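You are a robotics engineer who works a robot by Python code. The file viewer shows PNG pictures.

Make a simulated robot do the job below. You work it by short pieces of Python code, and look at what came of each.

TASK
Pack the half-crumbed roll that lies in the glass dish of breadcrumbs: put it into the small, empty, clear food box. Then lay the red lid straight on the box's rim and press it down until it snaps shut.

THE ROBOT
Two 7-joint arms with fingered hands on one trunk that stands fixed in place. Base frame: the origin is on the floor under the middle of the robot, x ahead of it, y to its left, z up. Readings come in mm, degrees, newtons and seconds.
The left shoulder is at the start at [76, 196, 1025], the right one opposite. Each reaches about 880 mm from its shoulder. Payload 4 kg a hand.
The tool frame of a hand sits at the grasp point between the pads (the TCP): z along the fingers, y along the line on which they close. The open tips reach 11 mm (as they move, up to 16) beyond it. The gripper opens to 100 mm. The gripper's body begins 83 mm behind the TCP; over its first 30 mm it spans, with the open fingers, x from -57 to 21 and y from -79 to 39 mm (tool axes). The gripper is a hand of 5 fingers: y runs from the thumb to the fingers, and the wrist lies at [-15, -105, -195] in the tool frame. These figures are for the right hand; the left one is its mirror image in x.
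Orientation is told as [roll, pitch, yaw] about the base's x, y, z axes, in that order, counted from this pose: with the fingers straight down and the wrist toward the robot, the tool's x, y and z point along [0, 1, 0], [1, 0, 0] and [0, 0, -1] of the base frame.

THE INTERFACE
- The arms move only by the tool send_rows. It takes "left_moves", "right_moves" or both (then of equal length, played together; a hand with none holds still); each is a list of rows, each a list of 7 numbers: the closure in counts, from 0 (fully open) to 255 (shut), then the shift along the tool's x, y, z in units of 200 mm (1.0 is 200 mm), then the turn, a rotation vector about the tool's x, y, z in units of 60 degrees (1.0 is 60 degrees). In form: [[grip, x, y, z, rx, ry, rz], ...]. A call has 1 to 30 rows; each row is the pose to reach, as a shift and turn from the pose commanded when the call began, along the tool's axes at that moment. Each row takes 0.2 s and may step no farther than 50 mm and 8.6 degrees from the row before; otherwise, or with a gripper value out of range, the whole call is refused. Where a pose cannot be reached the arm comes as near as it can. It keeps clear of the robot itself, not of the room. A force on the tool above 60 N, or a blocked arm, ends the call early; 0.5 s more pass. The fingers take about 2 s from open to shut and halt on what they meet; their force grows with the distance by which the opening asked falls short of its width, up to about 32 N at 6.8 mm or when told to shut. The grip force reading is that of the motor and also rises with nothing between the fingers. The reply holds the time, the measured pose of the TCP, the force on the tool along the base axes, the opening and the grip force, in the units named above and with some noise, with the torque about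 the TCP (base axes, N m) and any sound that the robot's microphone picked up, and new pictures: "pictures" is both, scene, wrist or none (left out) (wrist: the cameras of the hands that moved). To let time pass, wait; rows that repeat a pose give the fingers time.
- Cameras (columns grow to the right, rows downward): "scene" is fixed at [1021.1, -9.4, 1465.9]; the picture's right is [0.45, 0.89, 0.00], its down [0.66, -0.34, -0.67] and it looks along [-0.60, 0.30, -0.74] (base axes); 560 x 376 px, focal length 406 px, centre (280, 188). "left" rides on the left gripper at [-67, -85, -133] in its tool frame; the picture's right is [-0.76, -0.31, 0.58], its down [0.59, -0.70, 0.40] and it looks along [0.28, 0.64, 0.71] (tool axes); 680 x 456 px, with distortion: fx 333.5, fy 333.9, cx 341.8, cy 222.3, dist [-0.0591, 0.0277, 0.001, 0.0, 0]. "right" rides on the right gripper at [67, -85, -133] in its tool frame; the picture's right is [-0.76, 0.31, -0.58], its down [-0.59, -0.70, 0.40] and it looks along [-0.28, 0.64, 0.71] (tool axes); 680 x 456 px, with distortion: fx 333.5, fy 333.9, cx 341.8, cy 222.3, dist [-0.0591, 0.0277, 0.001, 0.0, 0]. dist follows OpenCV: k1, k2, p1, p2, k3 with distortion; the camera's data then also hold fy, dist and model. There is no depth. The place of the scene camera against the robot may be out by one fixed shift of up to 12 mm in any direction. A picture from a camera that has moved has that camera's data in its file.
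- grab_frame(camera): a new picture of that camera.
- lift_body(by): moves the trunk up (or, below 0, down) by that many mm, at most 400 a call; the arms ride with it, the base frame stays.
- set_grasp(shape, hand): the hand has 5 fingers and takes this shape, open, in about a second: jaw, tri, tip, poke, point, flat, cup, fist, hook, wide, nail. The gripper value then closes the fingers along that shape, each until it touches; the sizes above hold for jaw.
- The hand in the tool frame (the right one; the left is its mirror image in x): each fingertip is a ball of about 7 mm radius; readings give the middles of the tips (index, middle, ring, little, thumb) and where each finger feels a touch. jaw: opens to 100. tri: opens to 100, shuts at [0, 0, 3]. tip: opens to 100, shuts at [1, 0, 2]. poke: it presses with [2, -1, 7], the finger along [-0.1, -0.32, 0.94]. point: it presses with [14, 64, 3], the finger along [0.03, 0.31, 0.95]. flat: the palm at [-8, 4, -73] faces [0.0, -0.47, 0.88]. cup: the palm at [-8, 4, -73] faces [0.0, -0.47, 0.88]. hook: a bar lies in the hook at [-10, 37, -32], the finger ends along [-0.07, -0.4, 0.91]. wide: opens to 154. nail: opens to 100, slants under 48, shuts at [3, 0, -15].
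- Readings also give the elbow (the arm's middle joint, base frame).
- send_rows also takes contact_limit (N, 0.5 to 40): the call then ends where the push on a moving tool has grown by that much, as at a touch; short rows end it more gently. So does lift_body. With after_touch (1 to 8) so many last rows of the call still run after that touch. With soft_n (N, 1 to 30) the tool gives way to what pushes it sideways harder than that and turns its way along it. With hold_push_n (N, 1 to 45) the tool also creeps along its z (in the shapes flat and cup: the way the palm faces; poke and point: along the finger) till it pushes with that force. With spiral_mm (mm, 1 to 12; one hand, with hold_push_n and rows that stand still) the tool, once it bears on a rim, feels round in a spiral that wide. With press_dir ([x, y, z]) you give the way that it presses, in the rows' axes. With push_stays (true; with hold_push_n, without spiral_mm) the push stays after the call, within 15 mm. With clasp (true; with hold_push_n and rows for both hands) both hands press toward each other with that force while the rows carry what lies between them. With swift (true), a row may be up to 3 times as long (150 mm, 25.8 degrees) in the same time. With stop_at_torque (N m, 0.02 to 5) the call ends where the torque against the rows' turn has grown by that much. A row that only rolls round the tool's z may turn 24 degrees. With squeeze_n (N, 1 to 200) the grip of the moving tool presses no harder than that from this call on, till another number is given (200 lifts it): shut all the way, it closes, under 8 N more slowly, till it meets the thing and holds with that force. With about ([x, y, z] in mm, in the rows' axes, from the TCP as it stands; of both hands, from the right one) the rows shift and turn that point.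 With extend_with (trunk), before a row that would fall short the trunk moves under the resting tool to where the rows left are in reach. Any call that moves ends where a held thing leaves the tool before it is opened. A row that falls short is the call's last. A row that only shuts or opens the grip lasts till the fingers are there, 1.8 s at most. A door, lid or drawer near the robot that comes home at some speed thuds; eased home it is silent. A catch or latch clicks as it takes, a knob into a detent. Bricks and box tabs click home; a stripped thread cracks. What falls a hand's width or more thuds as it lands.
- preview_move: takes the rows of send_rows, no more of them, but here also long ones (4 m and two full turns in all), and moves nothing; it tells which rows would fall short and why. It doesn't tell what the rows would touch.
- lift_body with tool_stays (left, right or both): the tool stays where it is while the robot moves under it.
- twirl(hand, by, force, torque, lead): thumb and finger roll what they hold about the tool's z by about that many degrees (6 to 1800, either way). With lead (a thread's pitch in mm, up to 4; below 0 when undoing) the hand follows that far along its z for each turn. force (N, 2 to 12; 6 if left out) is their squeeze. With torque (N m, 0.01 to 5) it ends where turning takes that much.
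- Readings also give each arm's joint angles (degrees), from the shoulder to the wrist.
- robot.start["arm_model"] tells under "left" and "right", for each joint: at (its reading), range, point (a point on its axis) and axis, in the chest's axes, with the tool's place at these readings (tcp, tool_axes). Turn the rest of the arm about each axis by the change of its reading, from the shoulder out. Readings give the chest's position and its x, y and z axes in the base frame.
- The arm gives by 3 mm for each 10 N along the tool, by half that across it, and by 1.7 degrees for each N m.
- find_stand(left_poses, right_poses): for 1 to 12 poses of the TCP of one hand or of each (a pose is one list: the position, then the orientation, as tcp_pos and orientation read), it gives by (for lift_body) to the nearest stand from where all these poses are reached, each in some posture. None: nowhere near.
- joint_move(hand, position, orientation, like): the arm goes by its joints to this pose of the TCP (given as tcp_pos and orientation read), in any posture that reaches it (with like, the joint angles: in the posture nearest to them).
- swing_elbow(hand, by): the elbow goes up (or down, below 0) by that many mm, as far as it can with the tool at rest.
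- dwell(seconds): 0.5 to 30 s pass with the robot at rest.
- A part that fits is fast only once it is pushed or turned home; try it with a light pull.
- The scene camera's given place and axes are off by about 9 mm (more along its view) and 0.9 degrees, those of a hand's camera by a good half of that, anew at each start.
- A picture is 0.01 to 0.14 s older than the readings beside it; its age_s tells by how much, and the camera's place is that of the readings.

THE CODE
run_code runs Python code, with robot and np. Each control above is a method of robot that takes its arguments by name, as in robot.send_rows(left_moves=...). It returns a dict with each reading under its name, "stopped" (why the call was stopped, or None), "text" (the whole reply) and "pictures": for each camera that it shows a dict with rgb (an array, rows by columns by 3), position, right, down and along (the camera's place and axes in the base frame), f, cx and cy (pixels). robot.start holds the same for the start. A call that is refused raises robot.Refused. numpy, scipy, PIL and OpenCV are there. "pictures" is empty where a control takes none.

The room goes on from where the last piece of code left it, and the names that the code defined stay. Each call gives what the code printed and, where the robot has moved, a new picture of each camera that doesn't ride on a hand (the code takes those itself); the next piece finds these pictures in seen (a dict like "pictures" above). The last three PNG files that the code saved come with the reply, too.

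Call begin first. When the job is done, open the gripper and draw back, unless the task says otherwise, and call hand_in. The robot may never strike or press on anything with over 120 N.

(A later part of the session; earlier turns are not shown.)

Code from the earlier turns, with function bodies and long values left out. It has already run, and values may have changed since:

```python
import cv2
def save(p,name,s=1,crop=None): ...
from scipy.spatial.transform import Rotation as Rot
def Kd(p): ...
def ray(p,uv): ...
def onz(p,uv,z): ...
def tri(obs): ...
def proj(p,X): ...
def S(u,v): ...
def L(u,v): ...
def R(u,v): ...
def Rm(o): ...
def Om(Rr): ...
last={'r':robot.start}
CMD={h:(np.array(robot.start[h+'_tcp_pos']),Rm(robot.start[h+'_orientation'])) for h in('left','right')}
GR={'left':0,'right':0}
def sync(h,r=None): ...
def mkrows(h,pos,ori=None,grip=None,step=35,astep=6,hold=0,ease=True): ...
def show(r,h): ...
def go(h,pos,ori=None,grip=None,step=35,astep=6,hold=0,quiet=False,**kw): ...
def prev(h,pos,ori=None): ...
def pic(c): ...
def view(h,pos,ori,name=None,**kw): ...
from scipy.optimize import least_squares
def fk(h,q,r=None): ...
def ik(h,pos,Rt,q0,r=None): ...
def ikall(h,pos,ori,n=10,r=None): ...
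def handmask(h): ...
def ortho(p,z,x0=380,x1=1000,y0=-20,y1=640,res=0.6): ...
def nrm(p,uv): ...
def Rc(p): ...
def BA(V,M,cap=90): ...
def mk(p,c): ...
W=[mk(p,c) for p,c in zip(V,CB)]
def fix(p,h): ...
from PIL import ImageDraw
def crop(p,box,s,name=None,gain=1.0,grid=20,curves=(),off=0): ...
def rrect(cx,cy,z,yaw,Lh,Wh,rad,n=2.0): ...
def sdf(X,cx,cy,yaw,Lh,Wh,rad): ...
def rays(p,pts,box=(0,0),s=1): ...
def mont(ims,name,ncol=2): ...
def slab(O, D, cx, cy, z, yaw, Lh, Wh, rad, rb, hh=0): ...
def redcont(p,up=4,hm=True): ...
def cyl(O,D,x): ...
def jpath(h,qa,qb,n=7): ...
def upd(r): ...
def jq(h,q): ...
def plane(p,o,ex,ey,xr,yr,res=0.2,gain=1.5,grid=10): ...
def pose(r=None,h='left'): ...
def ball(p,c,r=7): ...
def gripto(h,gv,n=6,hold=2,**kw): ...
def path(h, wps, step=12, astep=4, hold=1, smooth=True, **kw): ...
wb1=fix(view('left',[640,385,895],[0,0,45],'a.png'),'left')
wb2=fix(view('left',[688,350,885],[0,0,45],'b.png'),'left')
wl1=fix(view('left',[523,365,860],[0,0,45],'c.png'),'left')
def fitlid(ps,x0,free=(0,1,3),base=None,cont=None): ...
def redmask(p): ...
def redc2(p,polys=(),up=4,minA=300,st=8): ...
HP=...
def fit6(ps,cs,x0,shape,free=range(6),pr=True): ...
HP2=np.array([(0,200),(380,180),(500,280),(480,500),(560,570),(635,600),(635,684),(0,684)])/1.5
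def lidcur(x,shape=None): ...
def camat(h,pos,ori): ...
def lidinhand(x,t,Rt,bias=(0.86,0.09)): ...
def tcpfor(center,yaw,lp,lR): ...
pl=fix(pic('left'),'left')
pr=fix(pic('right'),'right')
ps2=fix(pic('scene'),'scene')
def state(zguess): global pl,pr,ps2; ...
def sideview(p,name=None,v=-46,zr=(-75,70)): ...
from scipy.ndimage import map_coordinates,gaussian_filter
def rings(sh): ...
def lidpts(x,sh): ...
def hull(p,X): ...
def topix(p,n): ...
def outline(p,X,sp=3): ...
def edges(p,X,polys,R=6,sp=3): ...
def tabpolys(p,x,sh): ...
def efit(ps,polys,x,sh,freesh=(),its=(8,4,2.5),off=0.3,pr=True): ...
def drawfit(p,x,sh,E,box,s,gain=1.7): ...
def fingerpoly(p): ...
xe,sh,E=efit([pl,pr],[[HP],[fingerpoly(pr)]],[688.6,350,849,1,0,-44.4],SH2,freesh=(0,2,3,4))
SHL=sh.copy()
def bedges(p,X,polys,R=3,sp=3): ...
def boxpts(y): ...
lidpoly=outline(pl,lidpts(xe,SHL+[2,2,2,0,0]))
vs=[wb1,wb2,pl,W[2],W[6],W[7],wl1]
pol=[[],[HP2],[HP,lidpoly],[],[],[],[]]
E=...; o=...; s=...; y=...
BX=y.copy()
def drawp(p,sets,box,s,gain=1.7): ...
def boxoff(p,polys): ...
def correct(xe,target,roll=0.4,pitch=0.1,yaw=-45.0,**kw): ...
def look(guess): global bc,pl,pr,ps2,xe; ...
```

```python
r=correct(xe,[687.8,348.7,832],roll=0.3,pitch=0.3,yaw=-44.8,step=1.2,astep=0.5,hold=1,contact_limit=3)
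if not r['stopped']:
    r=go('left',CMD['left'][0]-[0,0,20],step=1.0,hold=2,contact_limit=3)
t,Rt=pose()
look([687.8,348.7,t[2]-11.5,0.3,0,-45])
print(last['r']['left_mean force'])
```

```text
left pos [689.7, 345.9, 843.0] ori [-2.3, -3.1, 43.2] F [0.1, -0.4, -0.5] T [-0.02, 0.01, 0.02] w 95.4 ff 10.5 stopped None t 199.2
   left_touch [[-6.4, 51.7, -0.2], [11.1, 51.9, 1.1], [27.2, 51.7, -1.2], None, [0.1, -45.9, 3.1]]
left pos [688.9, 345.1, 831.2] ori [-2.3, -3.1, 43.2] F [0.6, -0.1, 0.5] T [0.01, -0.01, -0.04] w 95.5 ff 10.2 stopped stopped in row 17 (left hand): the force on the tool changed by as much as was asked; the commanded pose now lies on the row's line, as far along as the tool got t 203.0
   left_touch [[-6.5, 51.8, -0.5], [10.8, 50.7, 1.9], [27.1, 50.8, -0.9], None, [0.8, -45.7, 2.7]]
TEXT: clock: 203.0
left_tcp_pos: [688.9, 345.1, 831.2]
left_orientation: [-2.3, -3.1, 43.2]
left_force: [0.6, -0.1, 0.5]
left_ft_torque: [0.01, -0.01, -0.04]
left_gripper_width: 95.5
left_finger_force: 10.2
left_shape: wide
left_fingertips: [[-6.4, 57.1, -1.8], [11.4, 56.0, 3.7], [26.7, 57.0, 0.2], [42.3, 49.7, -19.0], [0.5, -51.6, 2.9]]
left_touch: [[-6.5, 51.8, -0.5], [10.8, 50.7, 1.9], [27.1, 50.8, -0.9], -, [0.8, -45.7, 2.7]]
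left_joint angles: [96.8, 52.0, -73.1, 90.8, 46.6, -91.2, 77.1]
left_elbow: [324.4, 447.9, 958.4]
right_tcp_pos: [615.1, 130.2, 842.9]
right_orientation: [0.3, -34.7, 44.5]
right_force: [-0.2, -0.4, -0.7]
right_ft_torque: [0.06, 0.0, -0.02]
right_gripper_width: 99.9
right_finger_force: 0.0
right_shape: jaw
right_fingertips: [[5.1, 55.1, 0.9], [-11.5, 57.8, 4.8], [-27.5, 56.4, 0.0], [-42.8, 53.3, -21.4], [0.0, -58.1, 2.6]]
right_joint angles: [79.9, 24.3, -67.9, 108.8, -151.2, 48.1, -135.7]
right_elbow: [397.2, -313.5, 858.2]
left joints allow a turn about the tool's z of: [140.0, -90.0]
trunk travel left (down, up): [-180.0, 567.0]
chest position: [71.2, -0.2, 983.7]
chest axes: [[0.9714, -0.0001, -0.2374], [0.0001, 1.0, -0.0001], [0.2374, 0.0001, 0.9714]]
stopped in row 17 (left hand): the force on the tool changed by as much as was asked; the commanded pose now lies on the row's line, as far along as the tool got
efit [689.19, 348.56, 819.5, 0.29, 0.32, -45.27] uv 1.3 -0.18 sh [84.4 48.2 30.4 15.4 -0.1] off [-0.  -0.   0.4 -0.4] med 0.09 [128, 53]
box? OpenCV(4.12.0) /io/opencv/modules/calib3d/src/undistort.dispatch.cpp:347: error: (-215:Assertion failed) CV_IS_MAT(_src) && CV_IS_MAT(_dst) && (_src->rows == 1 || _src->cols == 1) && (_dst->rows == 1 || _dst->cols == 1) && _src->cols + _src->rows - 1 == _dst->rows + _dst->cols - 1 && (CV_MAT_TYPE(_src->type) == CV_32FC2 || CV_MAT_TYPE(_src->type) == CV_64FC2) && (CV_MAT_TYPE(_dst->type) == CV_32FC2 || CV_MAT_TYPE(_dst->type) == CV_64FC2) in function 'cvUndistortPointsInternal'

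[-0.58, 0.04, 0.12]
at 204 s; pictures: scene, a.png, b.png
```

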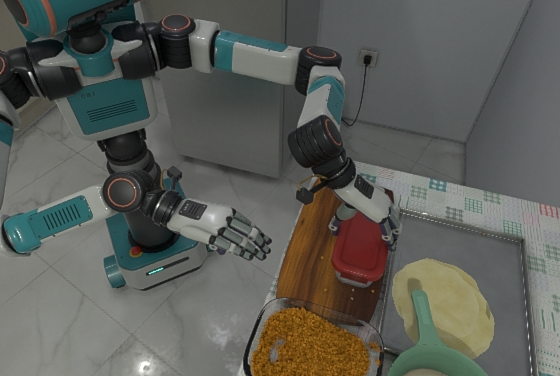

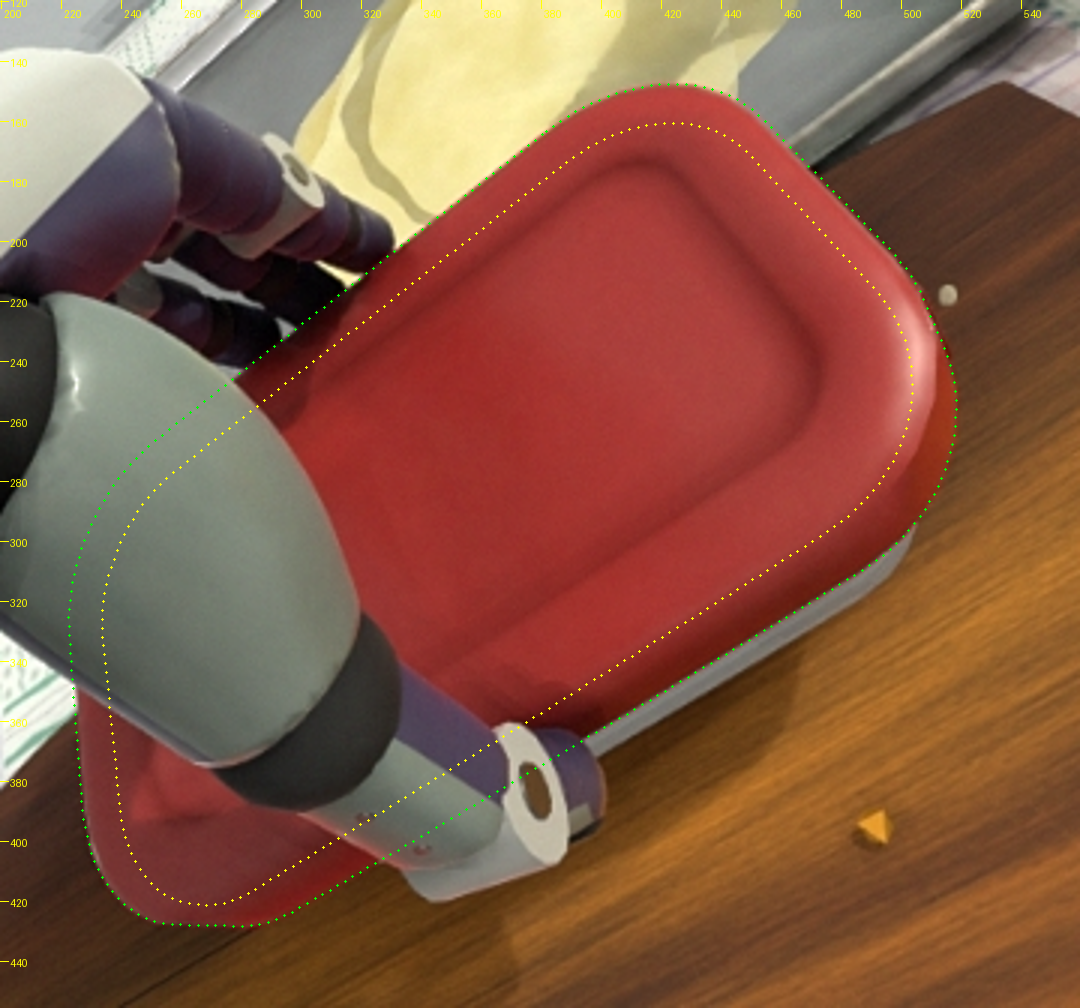

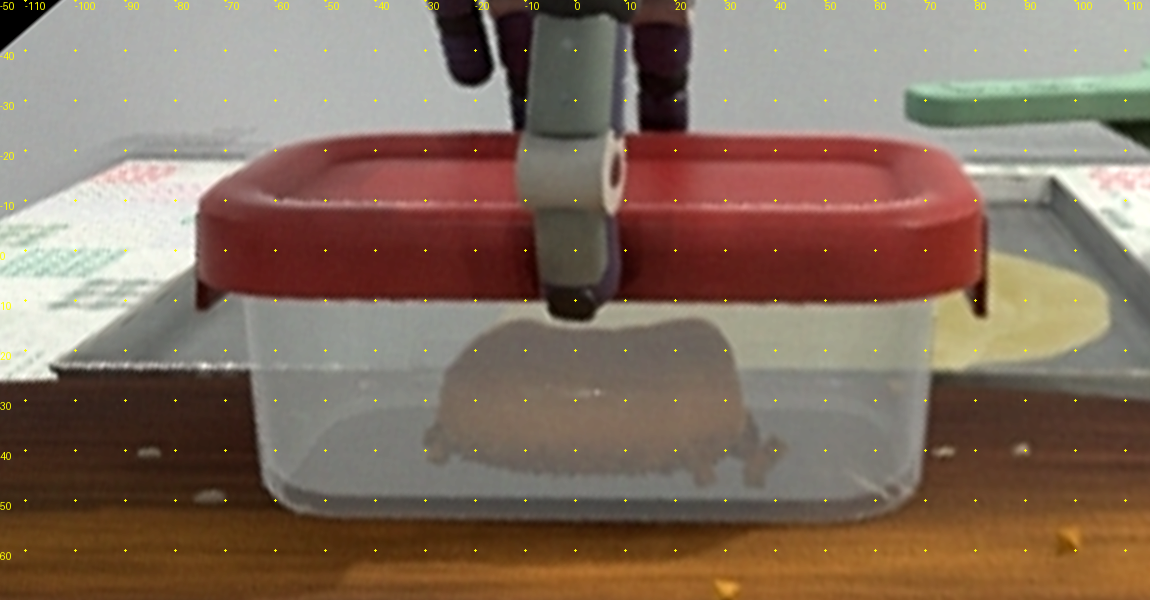

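```python
def still(h,n,**kw):
    r=robot.send_rows(**{h+'_moves':[[GR[h],0,0,0,0,0,0]]*n},**kw);last['r']=r;sync(h,r);show(r,h);print('mean',r.get(h+'_mean force'))
    extra=[l for l in r['text'].split('\n') if not l.startswith(('left_','right_','clock','chest','trunk','left joints'))];print(extra);return r
r=still('left',6,hold_push_n=4)
i0=sideview(fix(pic('right'),'right'),zr=(-50,30))
r=gripto('left',60,n=6,hold=2)
p0=CMD['left'][0]
r=go('left',p0+[0,0,50],step=6,hold=1)
prA=fix(pic('right'),'right');i1=sideview(prA,zr=(-50,30));mont([i0,i1],'a.png',1)
plA=fix(pic('left'),'left');save(plA,'b.png',1.5)
xA,_,E=efit([plA,prA],[[HP2],[]],xe,SHL)
```

```text
left pos [689.2, 345.2, 830.8] ori [-2.3, -3.1, 43.2] F [-0.3, -0.1, 3.0] T [0.01, -0.04, 0.0] w 95.2 ff 9.6 stopped None t 204.9
   left_touch [[-6.2, 51.6, -0.2], [11.6, 51.0, 2.6], [26.7, 51.7, -2.3], None, [-0.2, -45.7, 2.8]]
mean [-0.42, 0.0, 3.34]
[]
left pos [689.0, 345.9, 828.8] ori [-2.3, -3.1, 43.2] F [0.3, -0.1, 0.2] T [-0.03, -0.01, -0.01] w 117.8 ff 0.1 stopped None t 207.9
[[-6.2, 63.5, -4.4], [11.3, 65.8, -1.9], [28.3, 65.9, -4.8], [43.4, 62.2, -26.8], [-0.5, -67.3, -1.5]] [0.03, 0.01, 0.8]
left pos [689.7, 343.8, 878.3] ori [-2.2, -3.1, 43.2] F [-0.2, -0.6, -0.1] T [-0.02, -0.02, -0.02] w 117.8 ff 0.2 stopped None t 210.2
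efit [689.33, 349.44, 818.47, 0.29, 0.24, -45.0] uv 0.78 0.55 sh [84.4 48.2 30.4 15.4 -0.1] off [-0.   0.  -0.1  0. ] med 0.02 [117, 120]
at 210 s; pictures: scene, a.png, b.png
```

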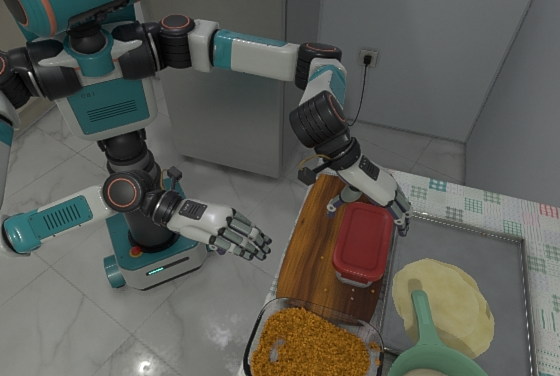

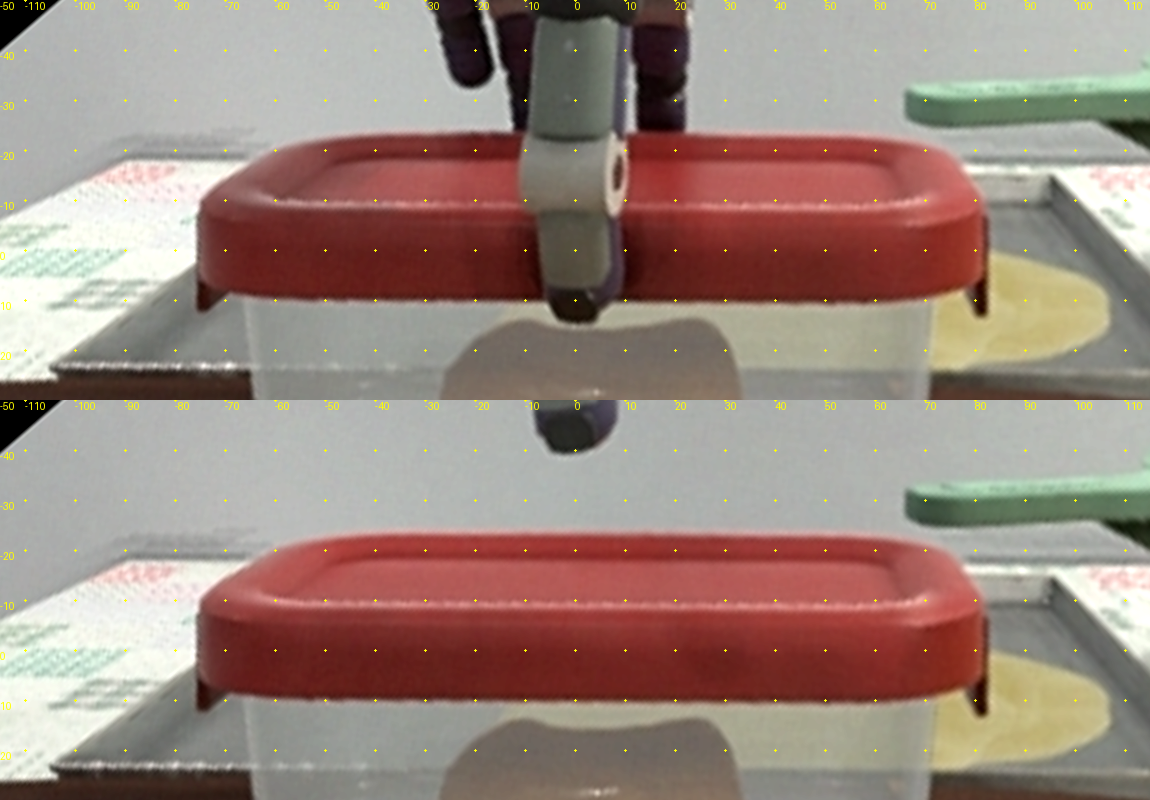

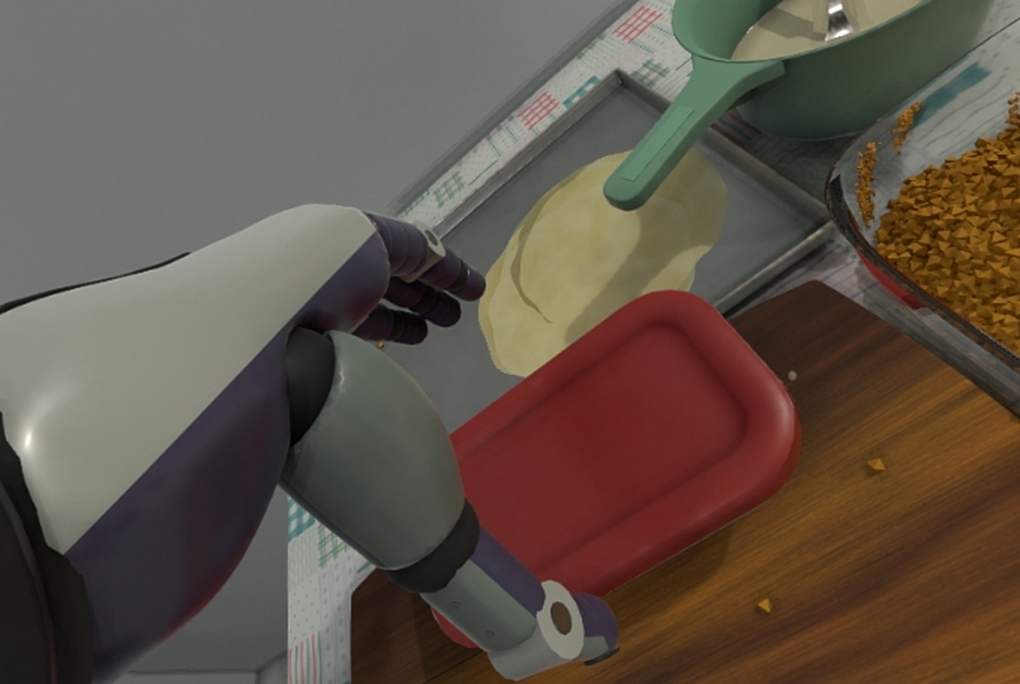

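```python
r=robot.set_grasp(shape='fist',hand='left');last['r']=r;GR['left']=0;print(r['left_fingertips'],r['left_gripper_width'])
r=go('left',CMD['left'][0],grip=255,hold=2,squeeze_n=200);print(r['left_fingertips'])
LC=np.array([689,349,0.])
Rf=Rm([0,0,45]);pf=LC-8*Rf[:,0]-8*Rf[:,1]
r=go('left',[pf[0],pf[1],850],[0,0,45],step=8,hold=2,contact_limit=4)
pr=fix(pic('right'),'right');sideview(pr,'a.png',v=0,zr=(-110,30))
ps2=fix(pic('scene'),'scene');crop(ps2,(310,160,420,300),7,'b.png',1.6)
save(pic('left'),'c.png',1.5)
```

```text
[[-4.0, -16.2, -42.8], [9.8, -18.0, -41.5], [23.1, -21.0, -45.4], [35.9, -17.0, -43.7], [-22.2, 19.4, -16.6]] 0.2
left pos [689.7, 343.6, 878.2] ori [-2.3, -3.2, 43.2] F [0.3, 0.3, -0.1] T [-0.03, -0.03, -0.03] w 0.2 ff 0.1 stopped None t 212.6
[[-4.5, -16.0, -44.7], [9.7, -19.1, -44.5], [22.7, -21.4, -51.3], [34.0, -19.5, -54.0], [-21.5, 18.3, -17.6]]
left pos [689.8, 337.7, 848.3] ori [-0.2, -0.1, 44.9] F [0.4, 0.5, 0.1] T [0.02, 0.0, 0.0] w 0.2 ff 0.1 stopped None t 214.4
at 214 s; pictures: scene, a.png, b.png, c.png
```

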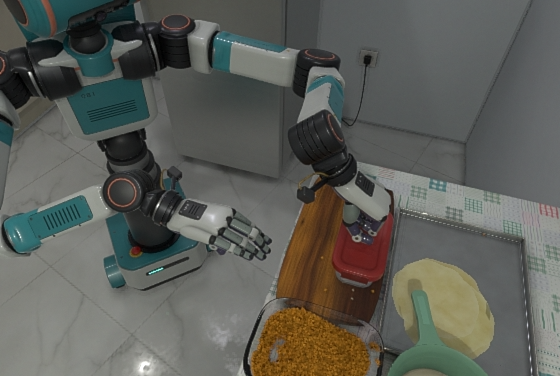

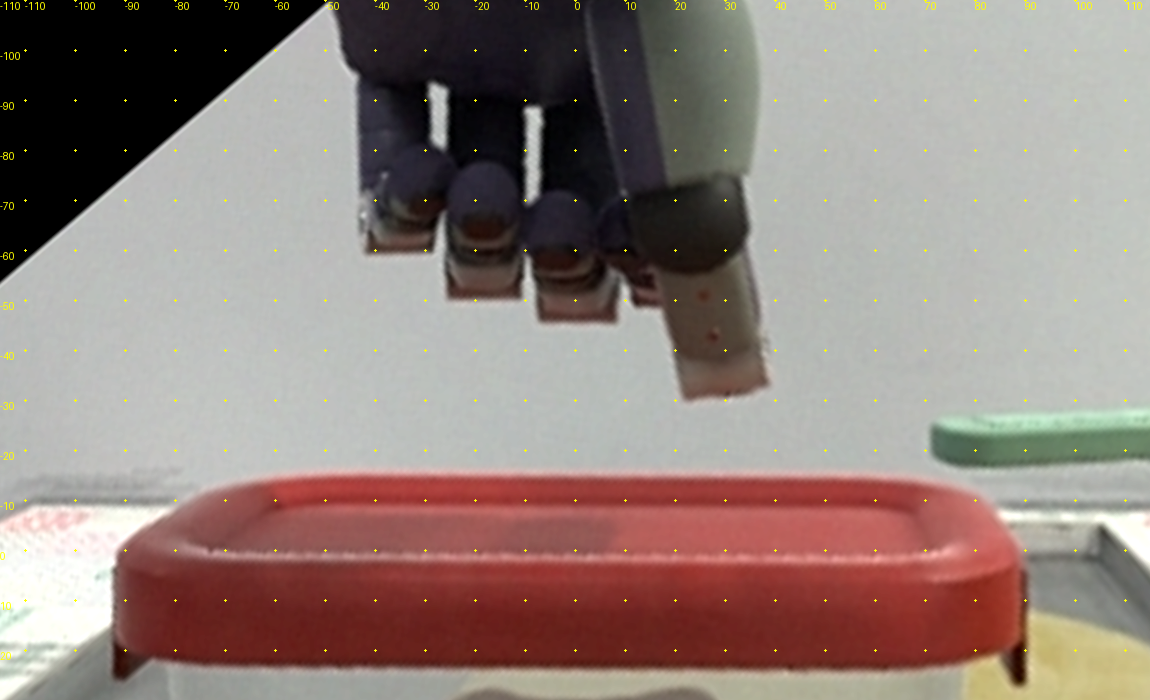

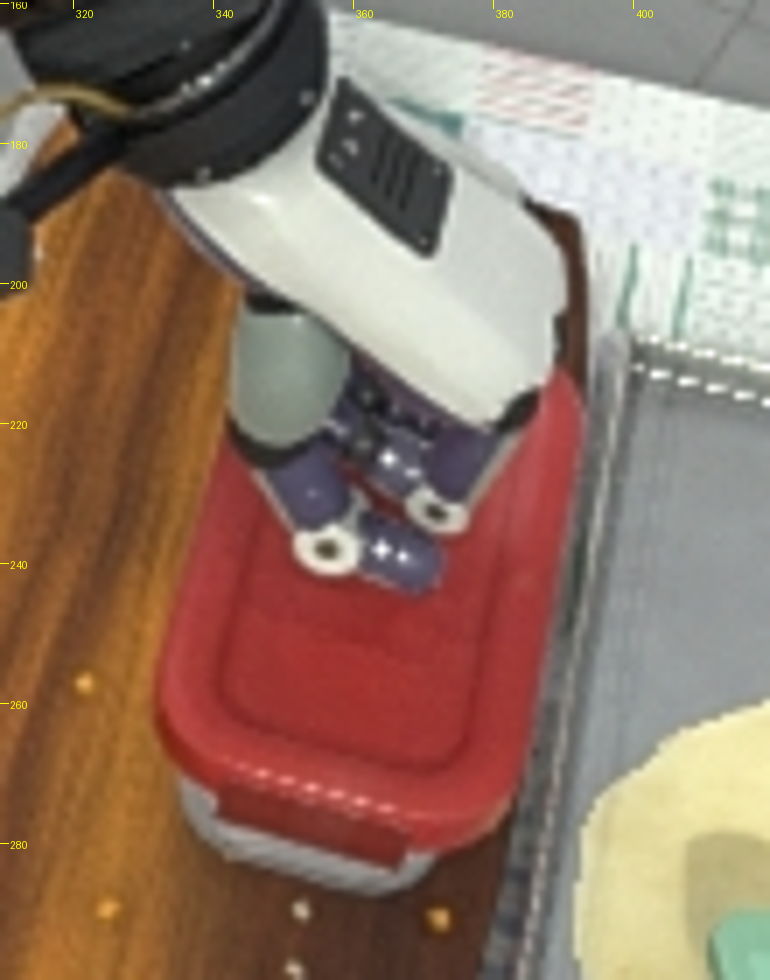

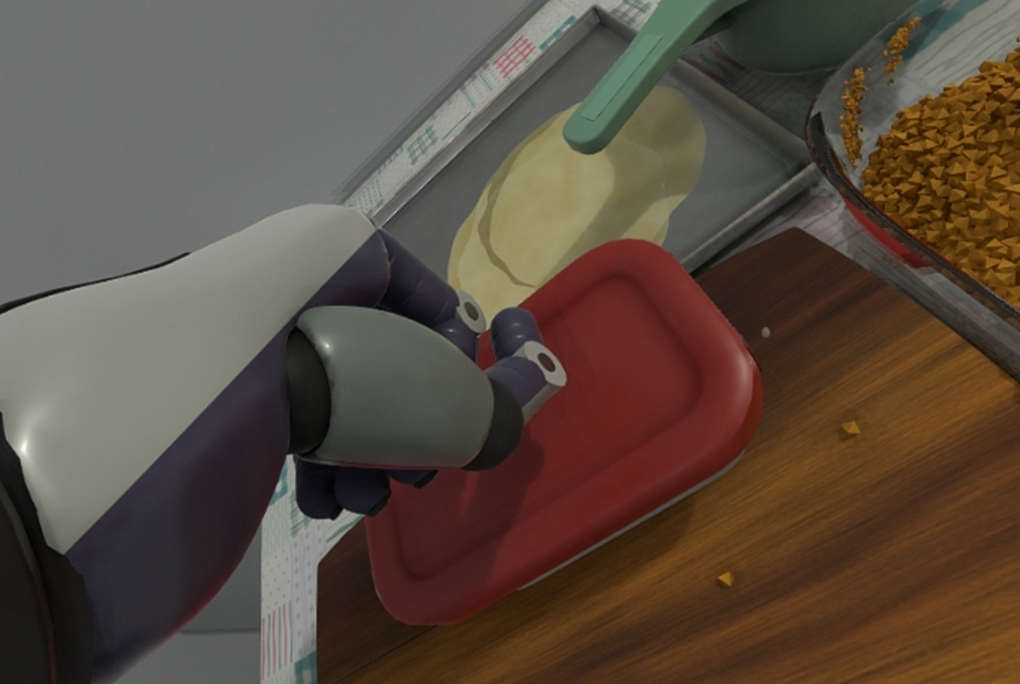

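```python
r=go('left',[pf[0],pf[1],875],step=10)
r=robot.set_grasp(shape='jaw',hand='left');last['r']=r;GR['left']=0
r=go('left',CMD['left'][0],grip=250,hold=4);print(r['left_fingertips'])
pf=LC-5*Rf[:,0]-1*Rf[:,1]
r=go('left',[pf[0],pf[1],856],[0,0,45],step=6,hold=1,contact_limit=4)
r=go('left',[pf[0],pf[1],836],[0,0,45],step=1.2,hold=1,contact_limit=3)
pr=fix(pic('right'),'right');sideview(pr,'a.png',v=0,zr=(-110,30))
ps2=fix(pic('scene'),'scene');crop(ps2,(310,160,420,300),7,'b.png',1.6)
```

```text
left pos [687.6, 339.7, 871.9] ori [-0.3, -0.1, 44.9] F [-0.7, 0.3, 0.8] T [0.04, -0.04, 0.05] w 0.2 ff 0.0 stopped None t 216.0
left pos [689.5, 338.0, 871.7] ori [-0.3, -0.1, 44.9] F [0.3, -0.1, 0.2] T [-0.05, -0.01, 0.02] w 4.8 ff 0.1 stopped None t 222.8
[[-5.5, 7.7, 2.1], [11.4, 8.2, 3.4], [28.7, 8.9, 1.1], [41.5, 9.6, -11.7], [0.1, -8.2, 3.4]]
left pos [691.3, 346.0, 852.2] ori [-0.3, -0.1, 45.0] F [0.0, 0.5, 0.4] T [0.01, 0.03, 0.02] w 4.8 ff 0.0 stopped None t 224.0
left pos [691.2, 346.1, 843.0] ori [-0.3, -0.2, 44.9] F [-0.7, -0.4, 0.7] T [0.0, 0.01, -0.02] w 6.1 ff 0.0 stopped stopped in row 12 (left hand): the force on the tool changed by as much as was asked; the commanded pose now lies on the row's line, as far along as the tool got t 226.9
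   left_touch [None, None, None, None, [-3.7, -12.2, 12.6]]
TEXT: clock: 226.9
left_tcp_pos: [691.2, 346.1, 843.0]
left_orientation: [-0.3, -0.2, 44.9]
left_force: [-0.7, -0.4, 0.7]
left_ft_torque: [0.0, 0.01, -0.02]
left_gripper_width: 6.1
left_finger_force: 0.0
left_shape: jaw
left_fingertips: [[-5.5, 7.7, 2.1], [11.4, 8.2, 3.4], [28.7, 8.9, 1.1], [41.5, 9.6, -11.7], [0.2, -10.1, 3.1]]
left_touch: [-, -, -, -, [-3.7, -12.2, 12.6]]
left_joint angles: [98.0, 49.0, -71.5, 85.7, 48.4, -95.2, 74.3]
left_elbow: [339.5, 435.2, 964.9]
right_tcp_pos: [615.2, 130.2, 843.0]
right_orientation: [0.3, -34.8, 44.5]
right_force: [0.0, -0.3, -0.4]
right_ft_torque: [0.03, 0.0, -0.01]
right_gripper_width: 99.9
right_finger_force: 0.0
right_shape: jaw
right_fingertips: [[5.1, 55.1, 0.9], [-11.5, 57.8, 4.8], [-27.5, 56.4, 0.0], [-42.8, 53.3, -21.4], [0.0, -58.1, 2.6]]
right_joint angles: [79.7, 24.3, -67.9, 108.7, -151.3, 47.9, -135.7]
right_elbow: [392.1, -312.6, 860.5]
left joints allow a turn about the tool's z of: [130.0, -80.0]
trunk travel left (down, up): [-181.0, 565.0]
chest position: [71.3, -0.0, 984.0]
chest axes: [[0.9717, -0.0001, -0.2362], [0.0001, 1.0, -0.0001], [0.2362, 0.0001, 0.9717]]
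stopped in row 12 (left hand): the force on the tool changed by as much as was asked; the commanded pose now lies on the row's line, as far along as the tool got
at 227 s; pictures: scene, a.png, b.png
```

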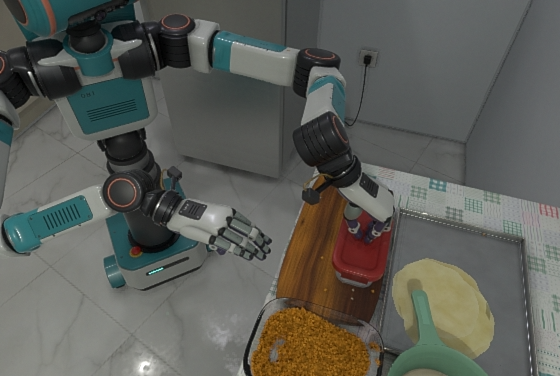

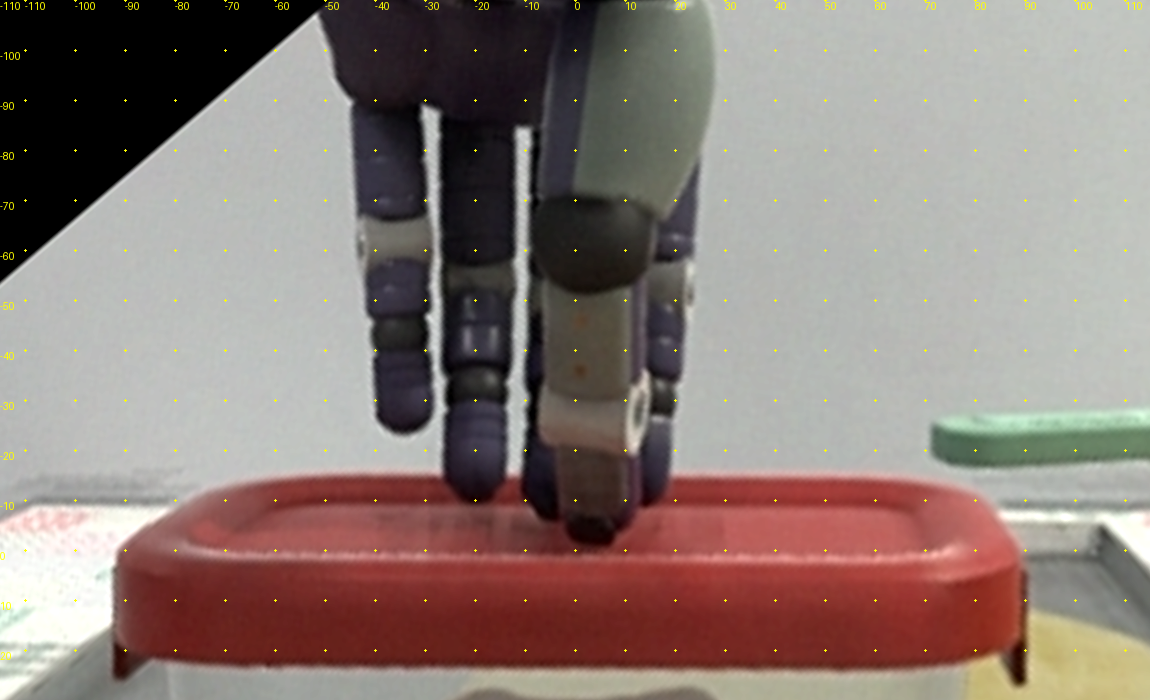

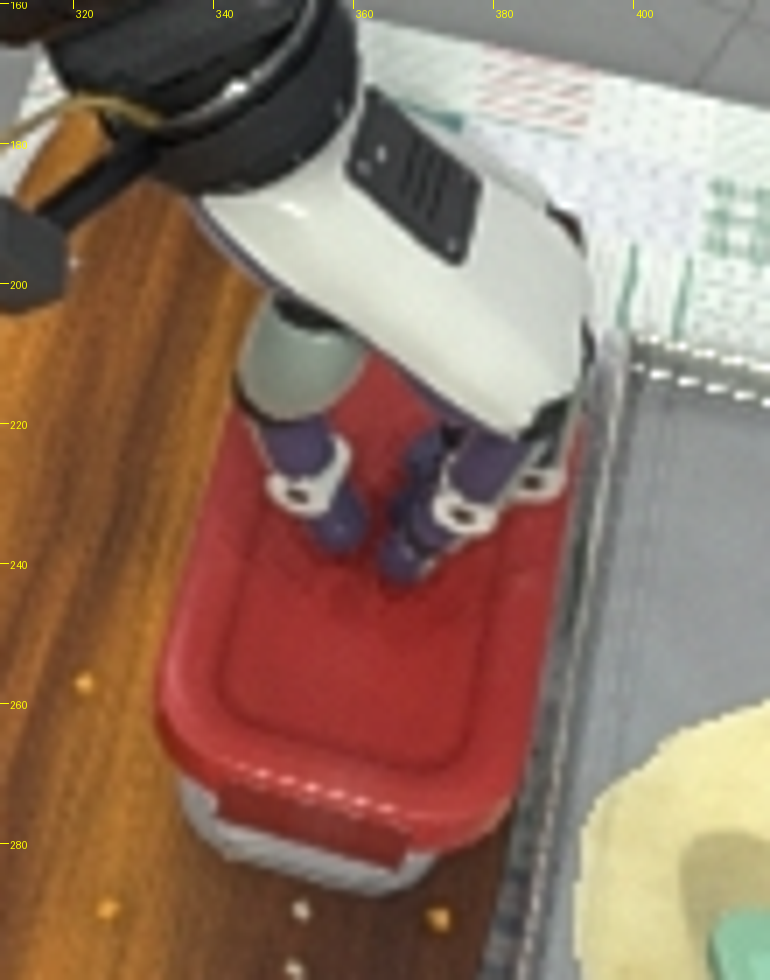

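```python
ims=[sideview(pr,zr=(-30,30))]
def heard(r): return [l for l in r['text'].split('\n') if any(w in l.lower() for w in('click','snap','sound','heard','thud','crack'))]
for Fz in (12,22,32):
    r=still('left',8,hold_push_n=Fz)
    print(Fz,r['left_fingertips'],heard(r))
    ims.append(sideview(fix(pic('right'),'right'),zr=(-30,30)))
    if heard(r) or r['stopped']: break
mont(ims,'a.png',1)
```

```text
left pos [692.4, 345.1, 841.4] ori [-0.5, -0.3, 45.1] F [0.4, 1.8, 12.5] T [0.0, 0.03, 0.03] w 4.0 ff 0.0 stopped None t 229.1
   left_touch [None, [7.8, 6.2, 11.5], None, None, [-2.7, -6.8, 10.8]]
mean [0.56, 1.1, 9.97]
[]
12 [[-5.5, 9.8, 2.5], [10.9, 6.2, 2.5], [28.7, 8.9, 1.1], [41.5, 9.6, -11.7], [-0.5, -6.2, 1.1]] []
left pos [694.2, 345.6, 843.5] ori [-1.0, -0.4, 45.0] F [1.6, 0.5, 23.4] T [-0.02, 0.05, 0.06] w 2.1 ff 0.0 stopped None t 231.2
   left_touch [None, [11.1, 9.9, 11.7], None, None, [-3.3, -10.2, 12.1]]
mean [-0.05, 0.76, 21.16]
[]
22 [[-5.5, 9.8, 2.5], [11.2, 9.6, 3.8], [28.7, 8.9, 1.1], [41.5, 9.6, -11.7], [0.0, -8.1, 2.9]] []
left pos [692.6, 343.6, 841.8] ori [-1.1, -0.7, 44.9] F [0.9, 2.3, 31.6] T [-0.02, 0.07, 0.02] w 2.7 ff 0.0 stopped None t 233.2
   left_touch [None, [9.2, 10.6, 11.9], None, None, [-2.9, -10.4, 11.6]]
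mean [1.61, 2.07, 30.28]
[]
32 [[-5.5, 9.8, 2.5], [10.6, 8.7, 3.8], [28.7, 8.9, 1.1], [41.5, 9.6, -11.7], [0.0, -8.1, 2.9]] []
at 233 s; pictures: scene, a.png
```

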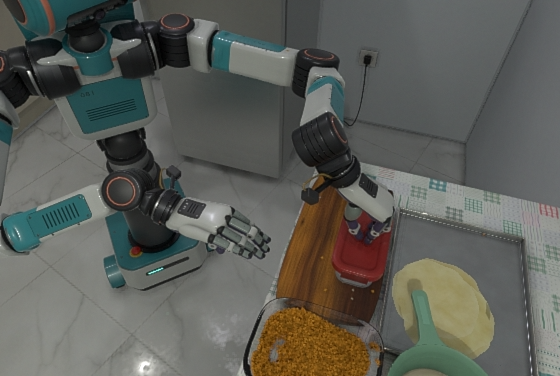

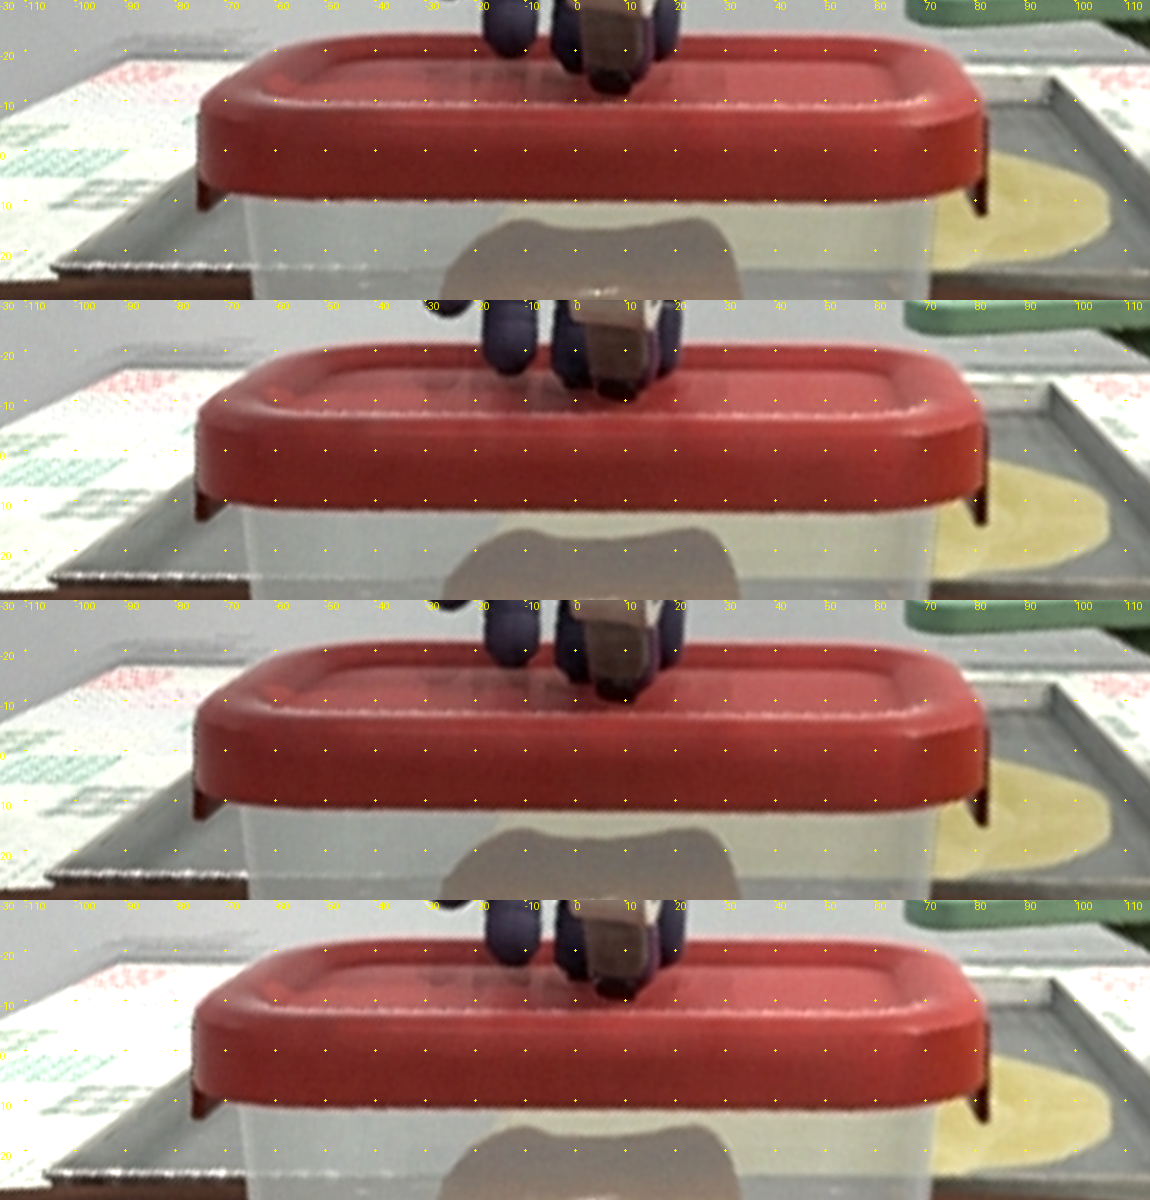

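```python
r=still('left',10,hold_push_n=43);print(r['text'])
ims=[sideview(fix(pic('right'),'right'),zr=(-30,60))]
p0=CMD['left'][0]
r=go('left',p0+[0,0,22],step=3,hold=1);print(heard(r))
ims.append(sideview(fix(pic('right'),'right'),zr=(-30,60)));mont(ims,'a.png',1)
```

```text
left pos [692.5, 344.1, 841.7] ori [-1.3, -1.0, 44.9] F [0.1, 2.4, 42.8] T [0.0, 0.13, -0.02] w 3.1 ff 0.1 stopped None t 235.8
   left_touch [None, [11.0, 9.9, 11.6], None, None, [-3.6, -11.0, 11.8]]
mean [0.22, 2.17, 41.55]
[]
clock: 235.8
left_tcp_pos: [692.5, 344.1, 841.7]
left_orientation: [-1.3, -1.0, 44.9]
left_force: [0.1, 2.4, 42.8]
left_mean force: [0.22, 2.17, 41.55]
left_ft_torque: [0.0, 0.13, -0.02]
left_gripper_width: 3.1
left_finger_force: 0.1
left_shape: jaw
left_fingertips: [[-5.5, 9.8, 2.5], [10.6, 8.7, 3.8], [28.7, 8.9, 1.1], [41.5, 9.6, -11.7], [0.6, -8.5, 3.5]]
left_touch: [-, [11.0, 9.9, 11.6], -, -, [-3.6, -11.0, 11.8]]
left_joint angles: [96.8, 49.1, -70.7, 85.9, 47.3, -94.0, 74.7]
left_elbow: [335.8, 436.8, 962.1]
right_tcp_pos: [612.5, 128.7, 846.0]
right_orientation: [0.2, -34.9, 44.6]
right_force: [-0.2, 0.4, -0.9]
right_mean force: [0.02, -0.02, 0.05]
right_ft_torque: [0.01, -0.01, -0.03]
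right_gripper_width: 99.9
right_finger_force: 0.0
right_shape: jaw
right_fingertips: [[5.1, 55.1, 0.9], [-11.5, 57.8, 4.8], [-27.5, 56.4, 0.0], [-42.8, 53.3, -21.4], [0.0, -58.1, 2.6]]
right_joint angles: [79.7, 24.3, -67.9, 108.7, -151.3, 47.9, -135.7]
right_elbow: [392.1, -312.6, 860.5]
left joints allow a turn about the tool's z of: [130.0, -80.0]
trunk travel left (down, up): [-181.0, 565.0]
chest position: [68.6, -1.0, 985.3]
chest axes: [[0.9726, 0.0003, -0.2325], [0.0001, 1.0, 0.0016], [0.2325, -0.0015, 0.9726]]
left pos [692.3, 344.4, 842.0] ori [-0.4, 0.0, 45.0] F [0.8, 0.7, 10.1] T [-0.02, 0.04, -0.02] w 3.3 ff 0.0 stopped None t 237.9
   left_touch [None, [7.3, 8.8, 12.5], None, None, [-3.8, -12.0, 12.0]]
TEXT: clock: 237.9
left_tcp_pos: [692.3, 344.4, 842.0]
left_orientation: [-0.4, 0.0, 45.0]
left_force: [0.8, 0.7, 10.1]
left_ft_torque: [-0.02, 0.04, -0.02]
left_gripper_width: 3.3
left_finger_force: 0.0
left_shape: jaw
left_fingertips: [[-5.5, 9.8, 2.5], [11.1, 8.2, 4.3], [28.7, 8.9, 1.1], [41.5, 9.6, -11.7], [-0.9, -10.1, 3.6]]
left_touch: [-, [7.3, 8.8, 12.5], -, -, [-3.8, -12.0, 12.0]]
left_joint angles: [97.2, 48.8, -70.4, 85.3, 47.9, -95.1, 73.8]
left_elbow: [338.9, 433.8, 958.9]
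right_tcp_pos: [615.4, 129.0, 845.1]
right_orientation: [0.2, -34.8, 44.5]
right_force: [-0.6, 0.6, -0.3]
right_ft_torque: [0.03, 0.02, 0.02]
right_gripper_width: 99.9
right_finger_force: 0.0
right_shape: jaw
right_fingertips: [[5.1, 55.1, 0.9], [-11.5, 57.8, 4.8], [-27.5, 56.4, 0.0], [-42.8, 53.3, -21.4], [0.0, -58.1, 2.6]]
right_joint angles: [79.8, 24.3, -67.9, 108.8, -151.3, 48.0, -135.7]
right_elbow: [388.2, -310.1, 859.3]
left joints allow a turn about the tool's z of: [130.0, -80.0]
trunk travel left (down, up): [-181.0, 565.0]
chest position: [70.0, -0.7, 984.9]
chest axes: [[0.9718, 0.0, -0.2357], [0.0001, 1.0, 0.0002], [0.2357, -0.0002, 0.9718]]
[]
at 238 s; pictures: scene, a.png
```

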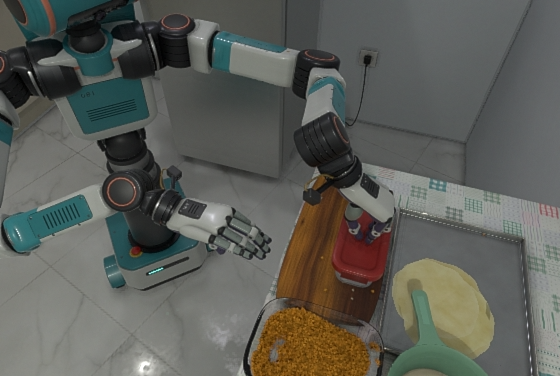

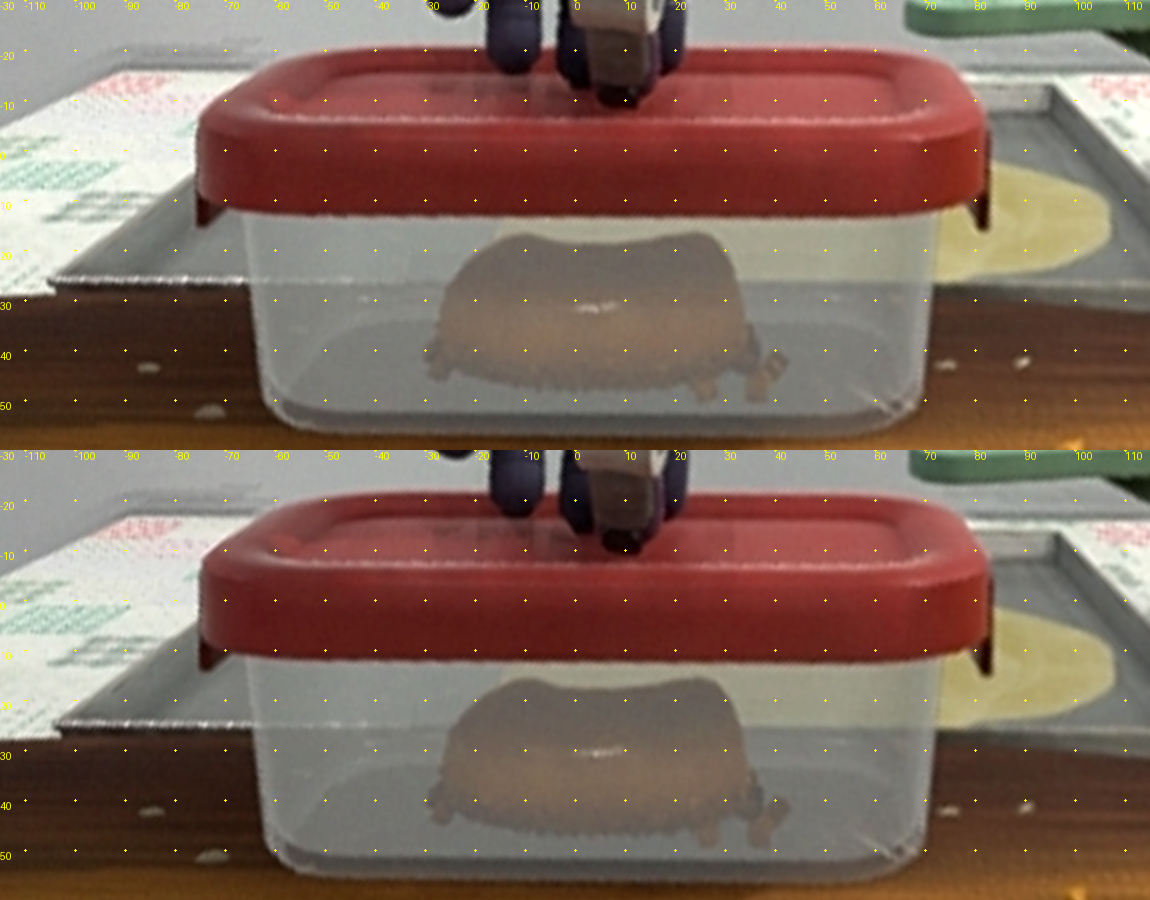

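```python
def extras(r): return [l for l in r['text'].split('\n') if not l.startswith(('left_','right_','clock','chest','trunk','left joints'))]
def rel(h,d,step=4,hold=1,**kw):
    p0,Ra=CMD[h];n=max(1,int(np.ceil(np.linalg.norm(d)/step)));dd=Ra.T@np.array(d,float)
    rows=[[GR[h],*[float(x) for x in dd*i/n/200],0,0,0] for i in range(1,n+1)];rows+=[rows[-1]]*hold
    r=robot.send_rows(**{h+'_moves':rows},**kw);last['r']=r;sync(h,r);show(r,h);print('  ',extras(r));return r
r=rel('left',[0,0,28])
UL=np.array([np.cos(np.radians(-45)),np.sin(np.radians(-45)),0])
def pressat(u,forces):
    pf=LC+u*UL-4*Rf[:,0]
    r=go('left',[pf[0],pf[1],860],[0,0,45],step=10,hold=2)
    r=rel('left',[0,0,-22],step=1.5,contact_limit=3)
    ims=[]
    for Fz in forces:
        r=still('left',8,hold_push_n=Fz)
        ims.append(sideview(fix(pic('right'),'right'),zr=(-30,60)))
        if heard(r) or r['stopped']: break
    r=rel('left',[0,0,18+0.8*Fz])
    return ims
ims=pressat(55,(12,22,34));mont(ims,'a.png',1)
```

```text
left pos [692.1, 346.0, 864.4] ori [-0.3, 0.1, 44.9] F [-0.2, -0.3, 0.2] T [0.01, 0.01, -0.03] w 2.6 ff 0.0 stopped None t 239.8
   []
left pos [731.3, 305.7, 857.8] ori [-0.3, 0.1, 44.9] F [-0.3, -0.1, 0.6] T [0.0, -0.01, 0.01] w 2.6 ff 0.0 stopped None t 241.8
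left pos [730.6, 304.4, 843.1] ori [-0.3, 0.1, 44.9] F [0.2, -0.3, -0.3] T [0.0, -0.02, 0.01] w 1.7 ff 0.1 stopped stopped in row 15 (left hand): the force on the tool changed by as much as was asked; the commanded pose now lies on the row's line, as far along as the tool got t 245.2
   ["stopped in row 15 (left hand): the force on the tool changed by as much as was asked; the commanded pose now lies on the row's line, as far along as the tool got"]
left pos [731.5, 305.1, 842.2] ori [-0.4, -0.1, 44.9] F [-0.2, -1.5, 12.0] T [-0.12, 0.04, -0.02] w 1.5 ff 0.0 stopped None t 247.0
   left_touch [None, [6.5, 9.0, 12.5], None, None, [-4.5, -10.4, 11.6]]
mean [-0.27, -0.83, 10.8]
[]
left pos [730.4, 305.0, 841.8] ori [-0.6, -0.4, 44.8] F [-0.1, -0.9, 21.5] T [-0.06, 0.08, 0.0] w 3.7 ff 0.2 stopped None t 248.8
   left_touch [None, [9.7, 8.6, 11.8], None, None, [-3.9, -11.1, 12.2]]
mean [0.38, -0.15, 19.57]
[]
left pos [730.9, 304.3, 842.8] ori [-1.0, -0.5, 44.8] F [-1.4, 0.3, 33.4] T [-0.19, 0.18, -0.02] w 3.0 ff 0.0 stopped None t 250.8
   left_touch [None, [10.6, 8.2, 12.3], None, None, [-3.0, -9.9, 12.3]]
mean [-1.39, -0.76, 32.35]
[]
left pos [732.6, 304.6, 864.0] ori [0.1, 0.2, 44.9] F [0.2, -0.3, -0.3] T [0.0, 0.03, 0.02] w 2.2 ff 0.1 stopped None t 253.6
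   []
at 254 s; pictures: scene, a.png
```

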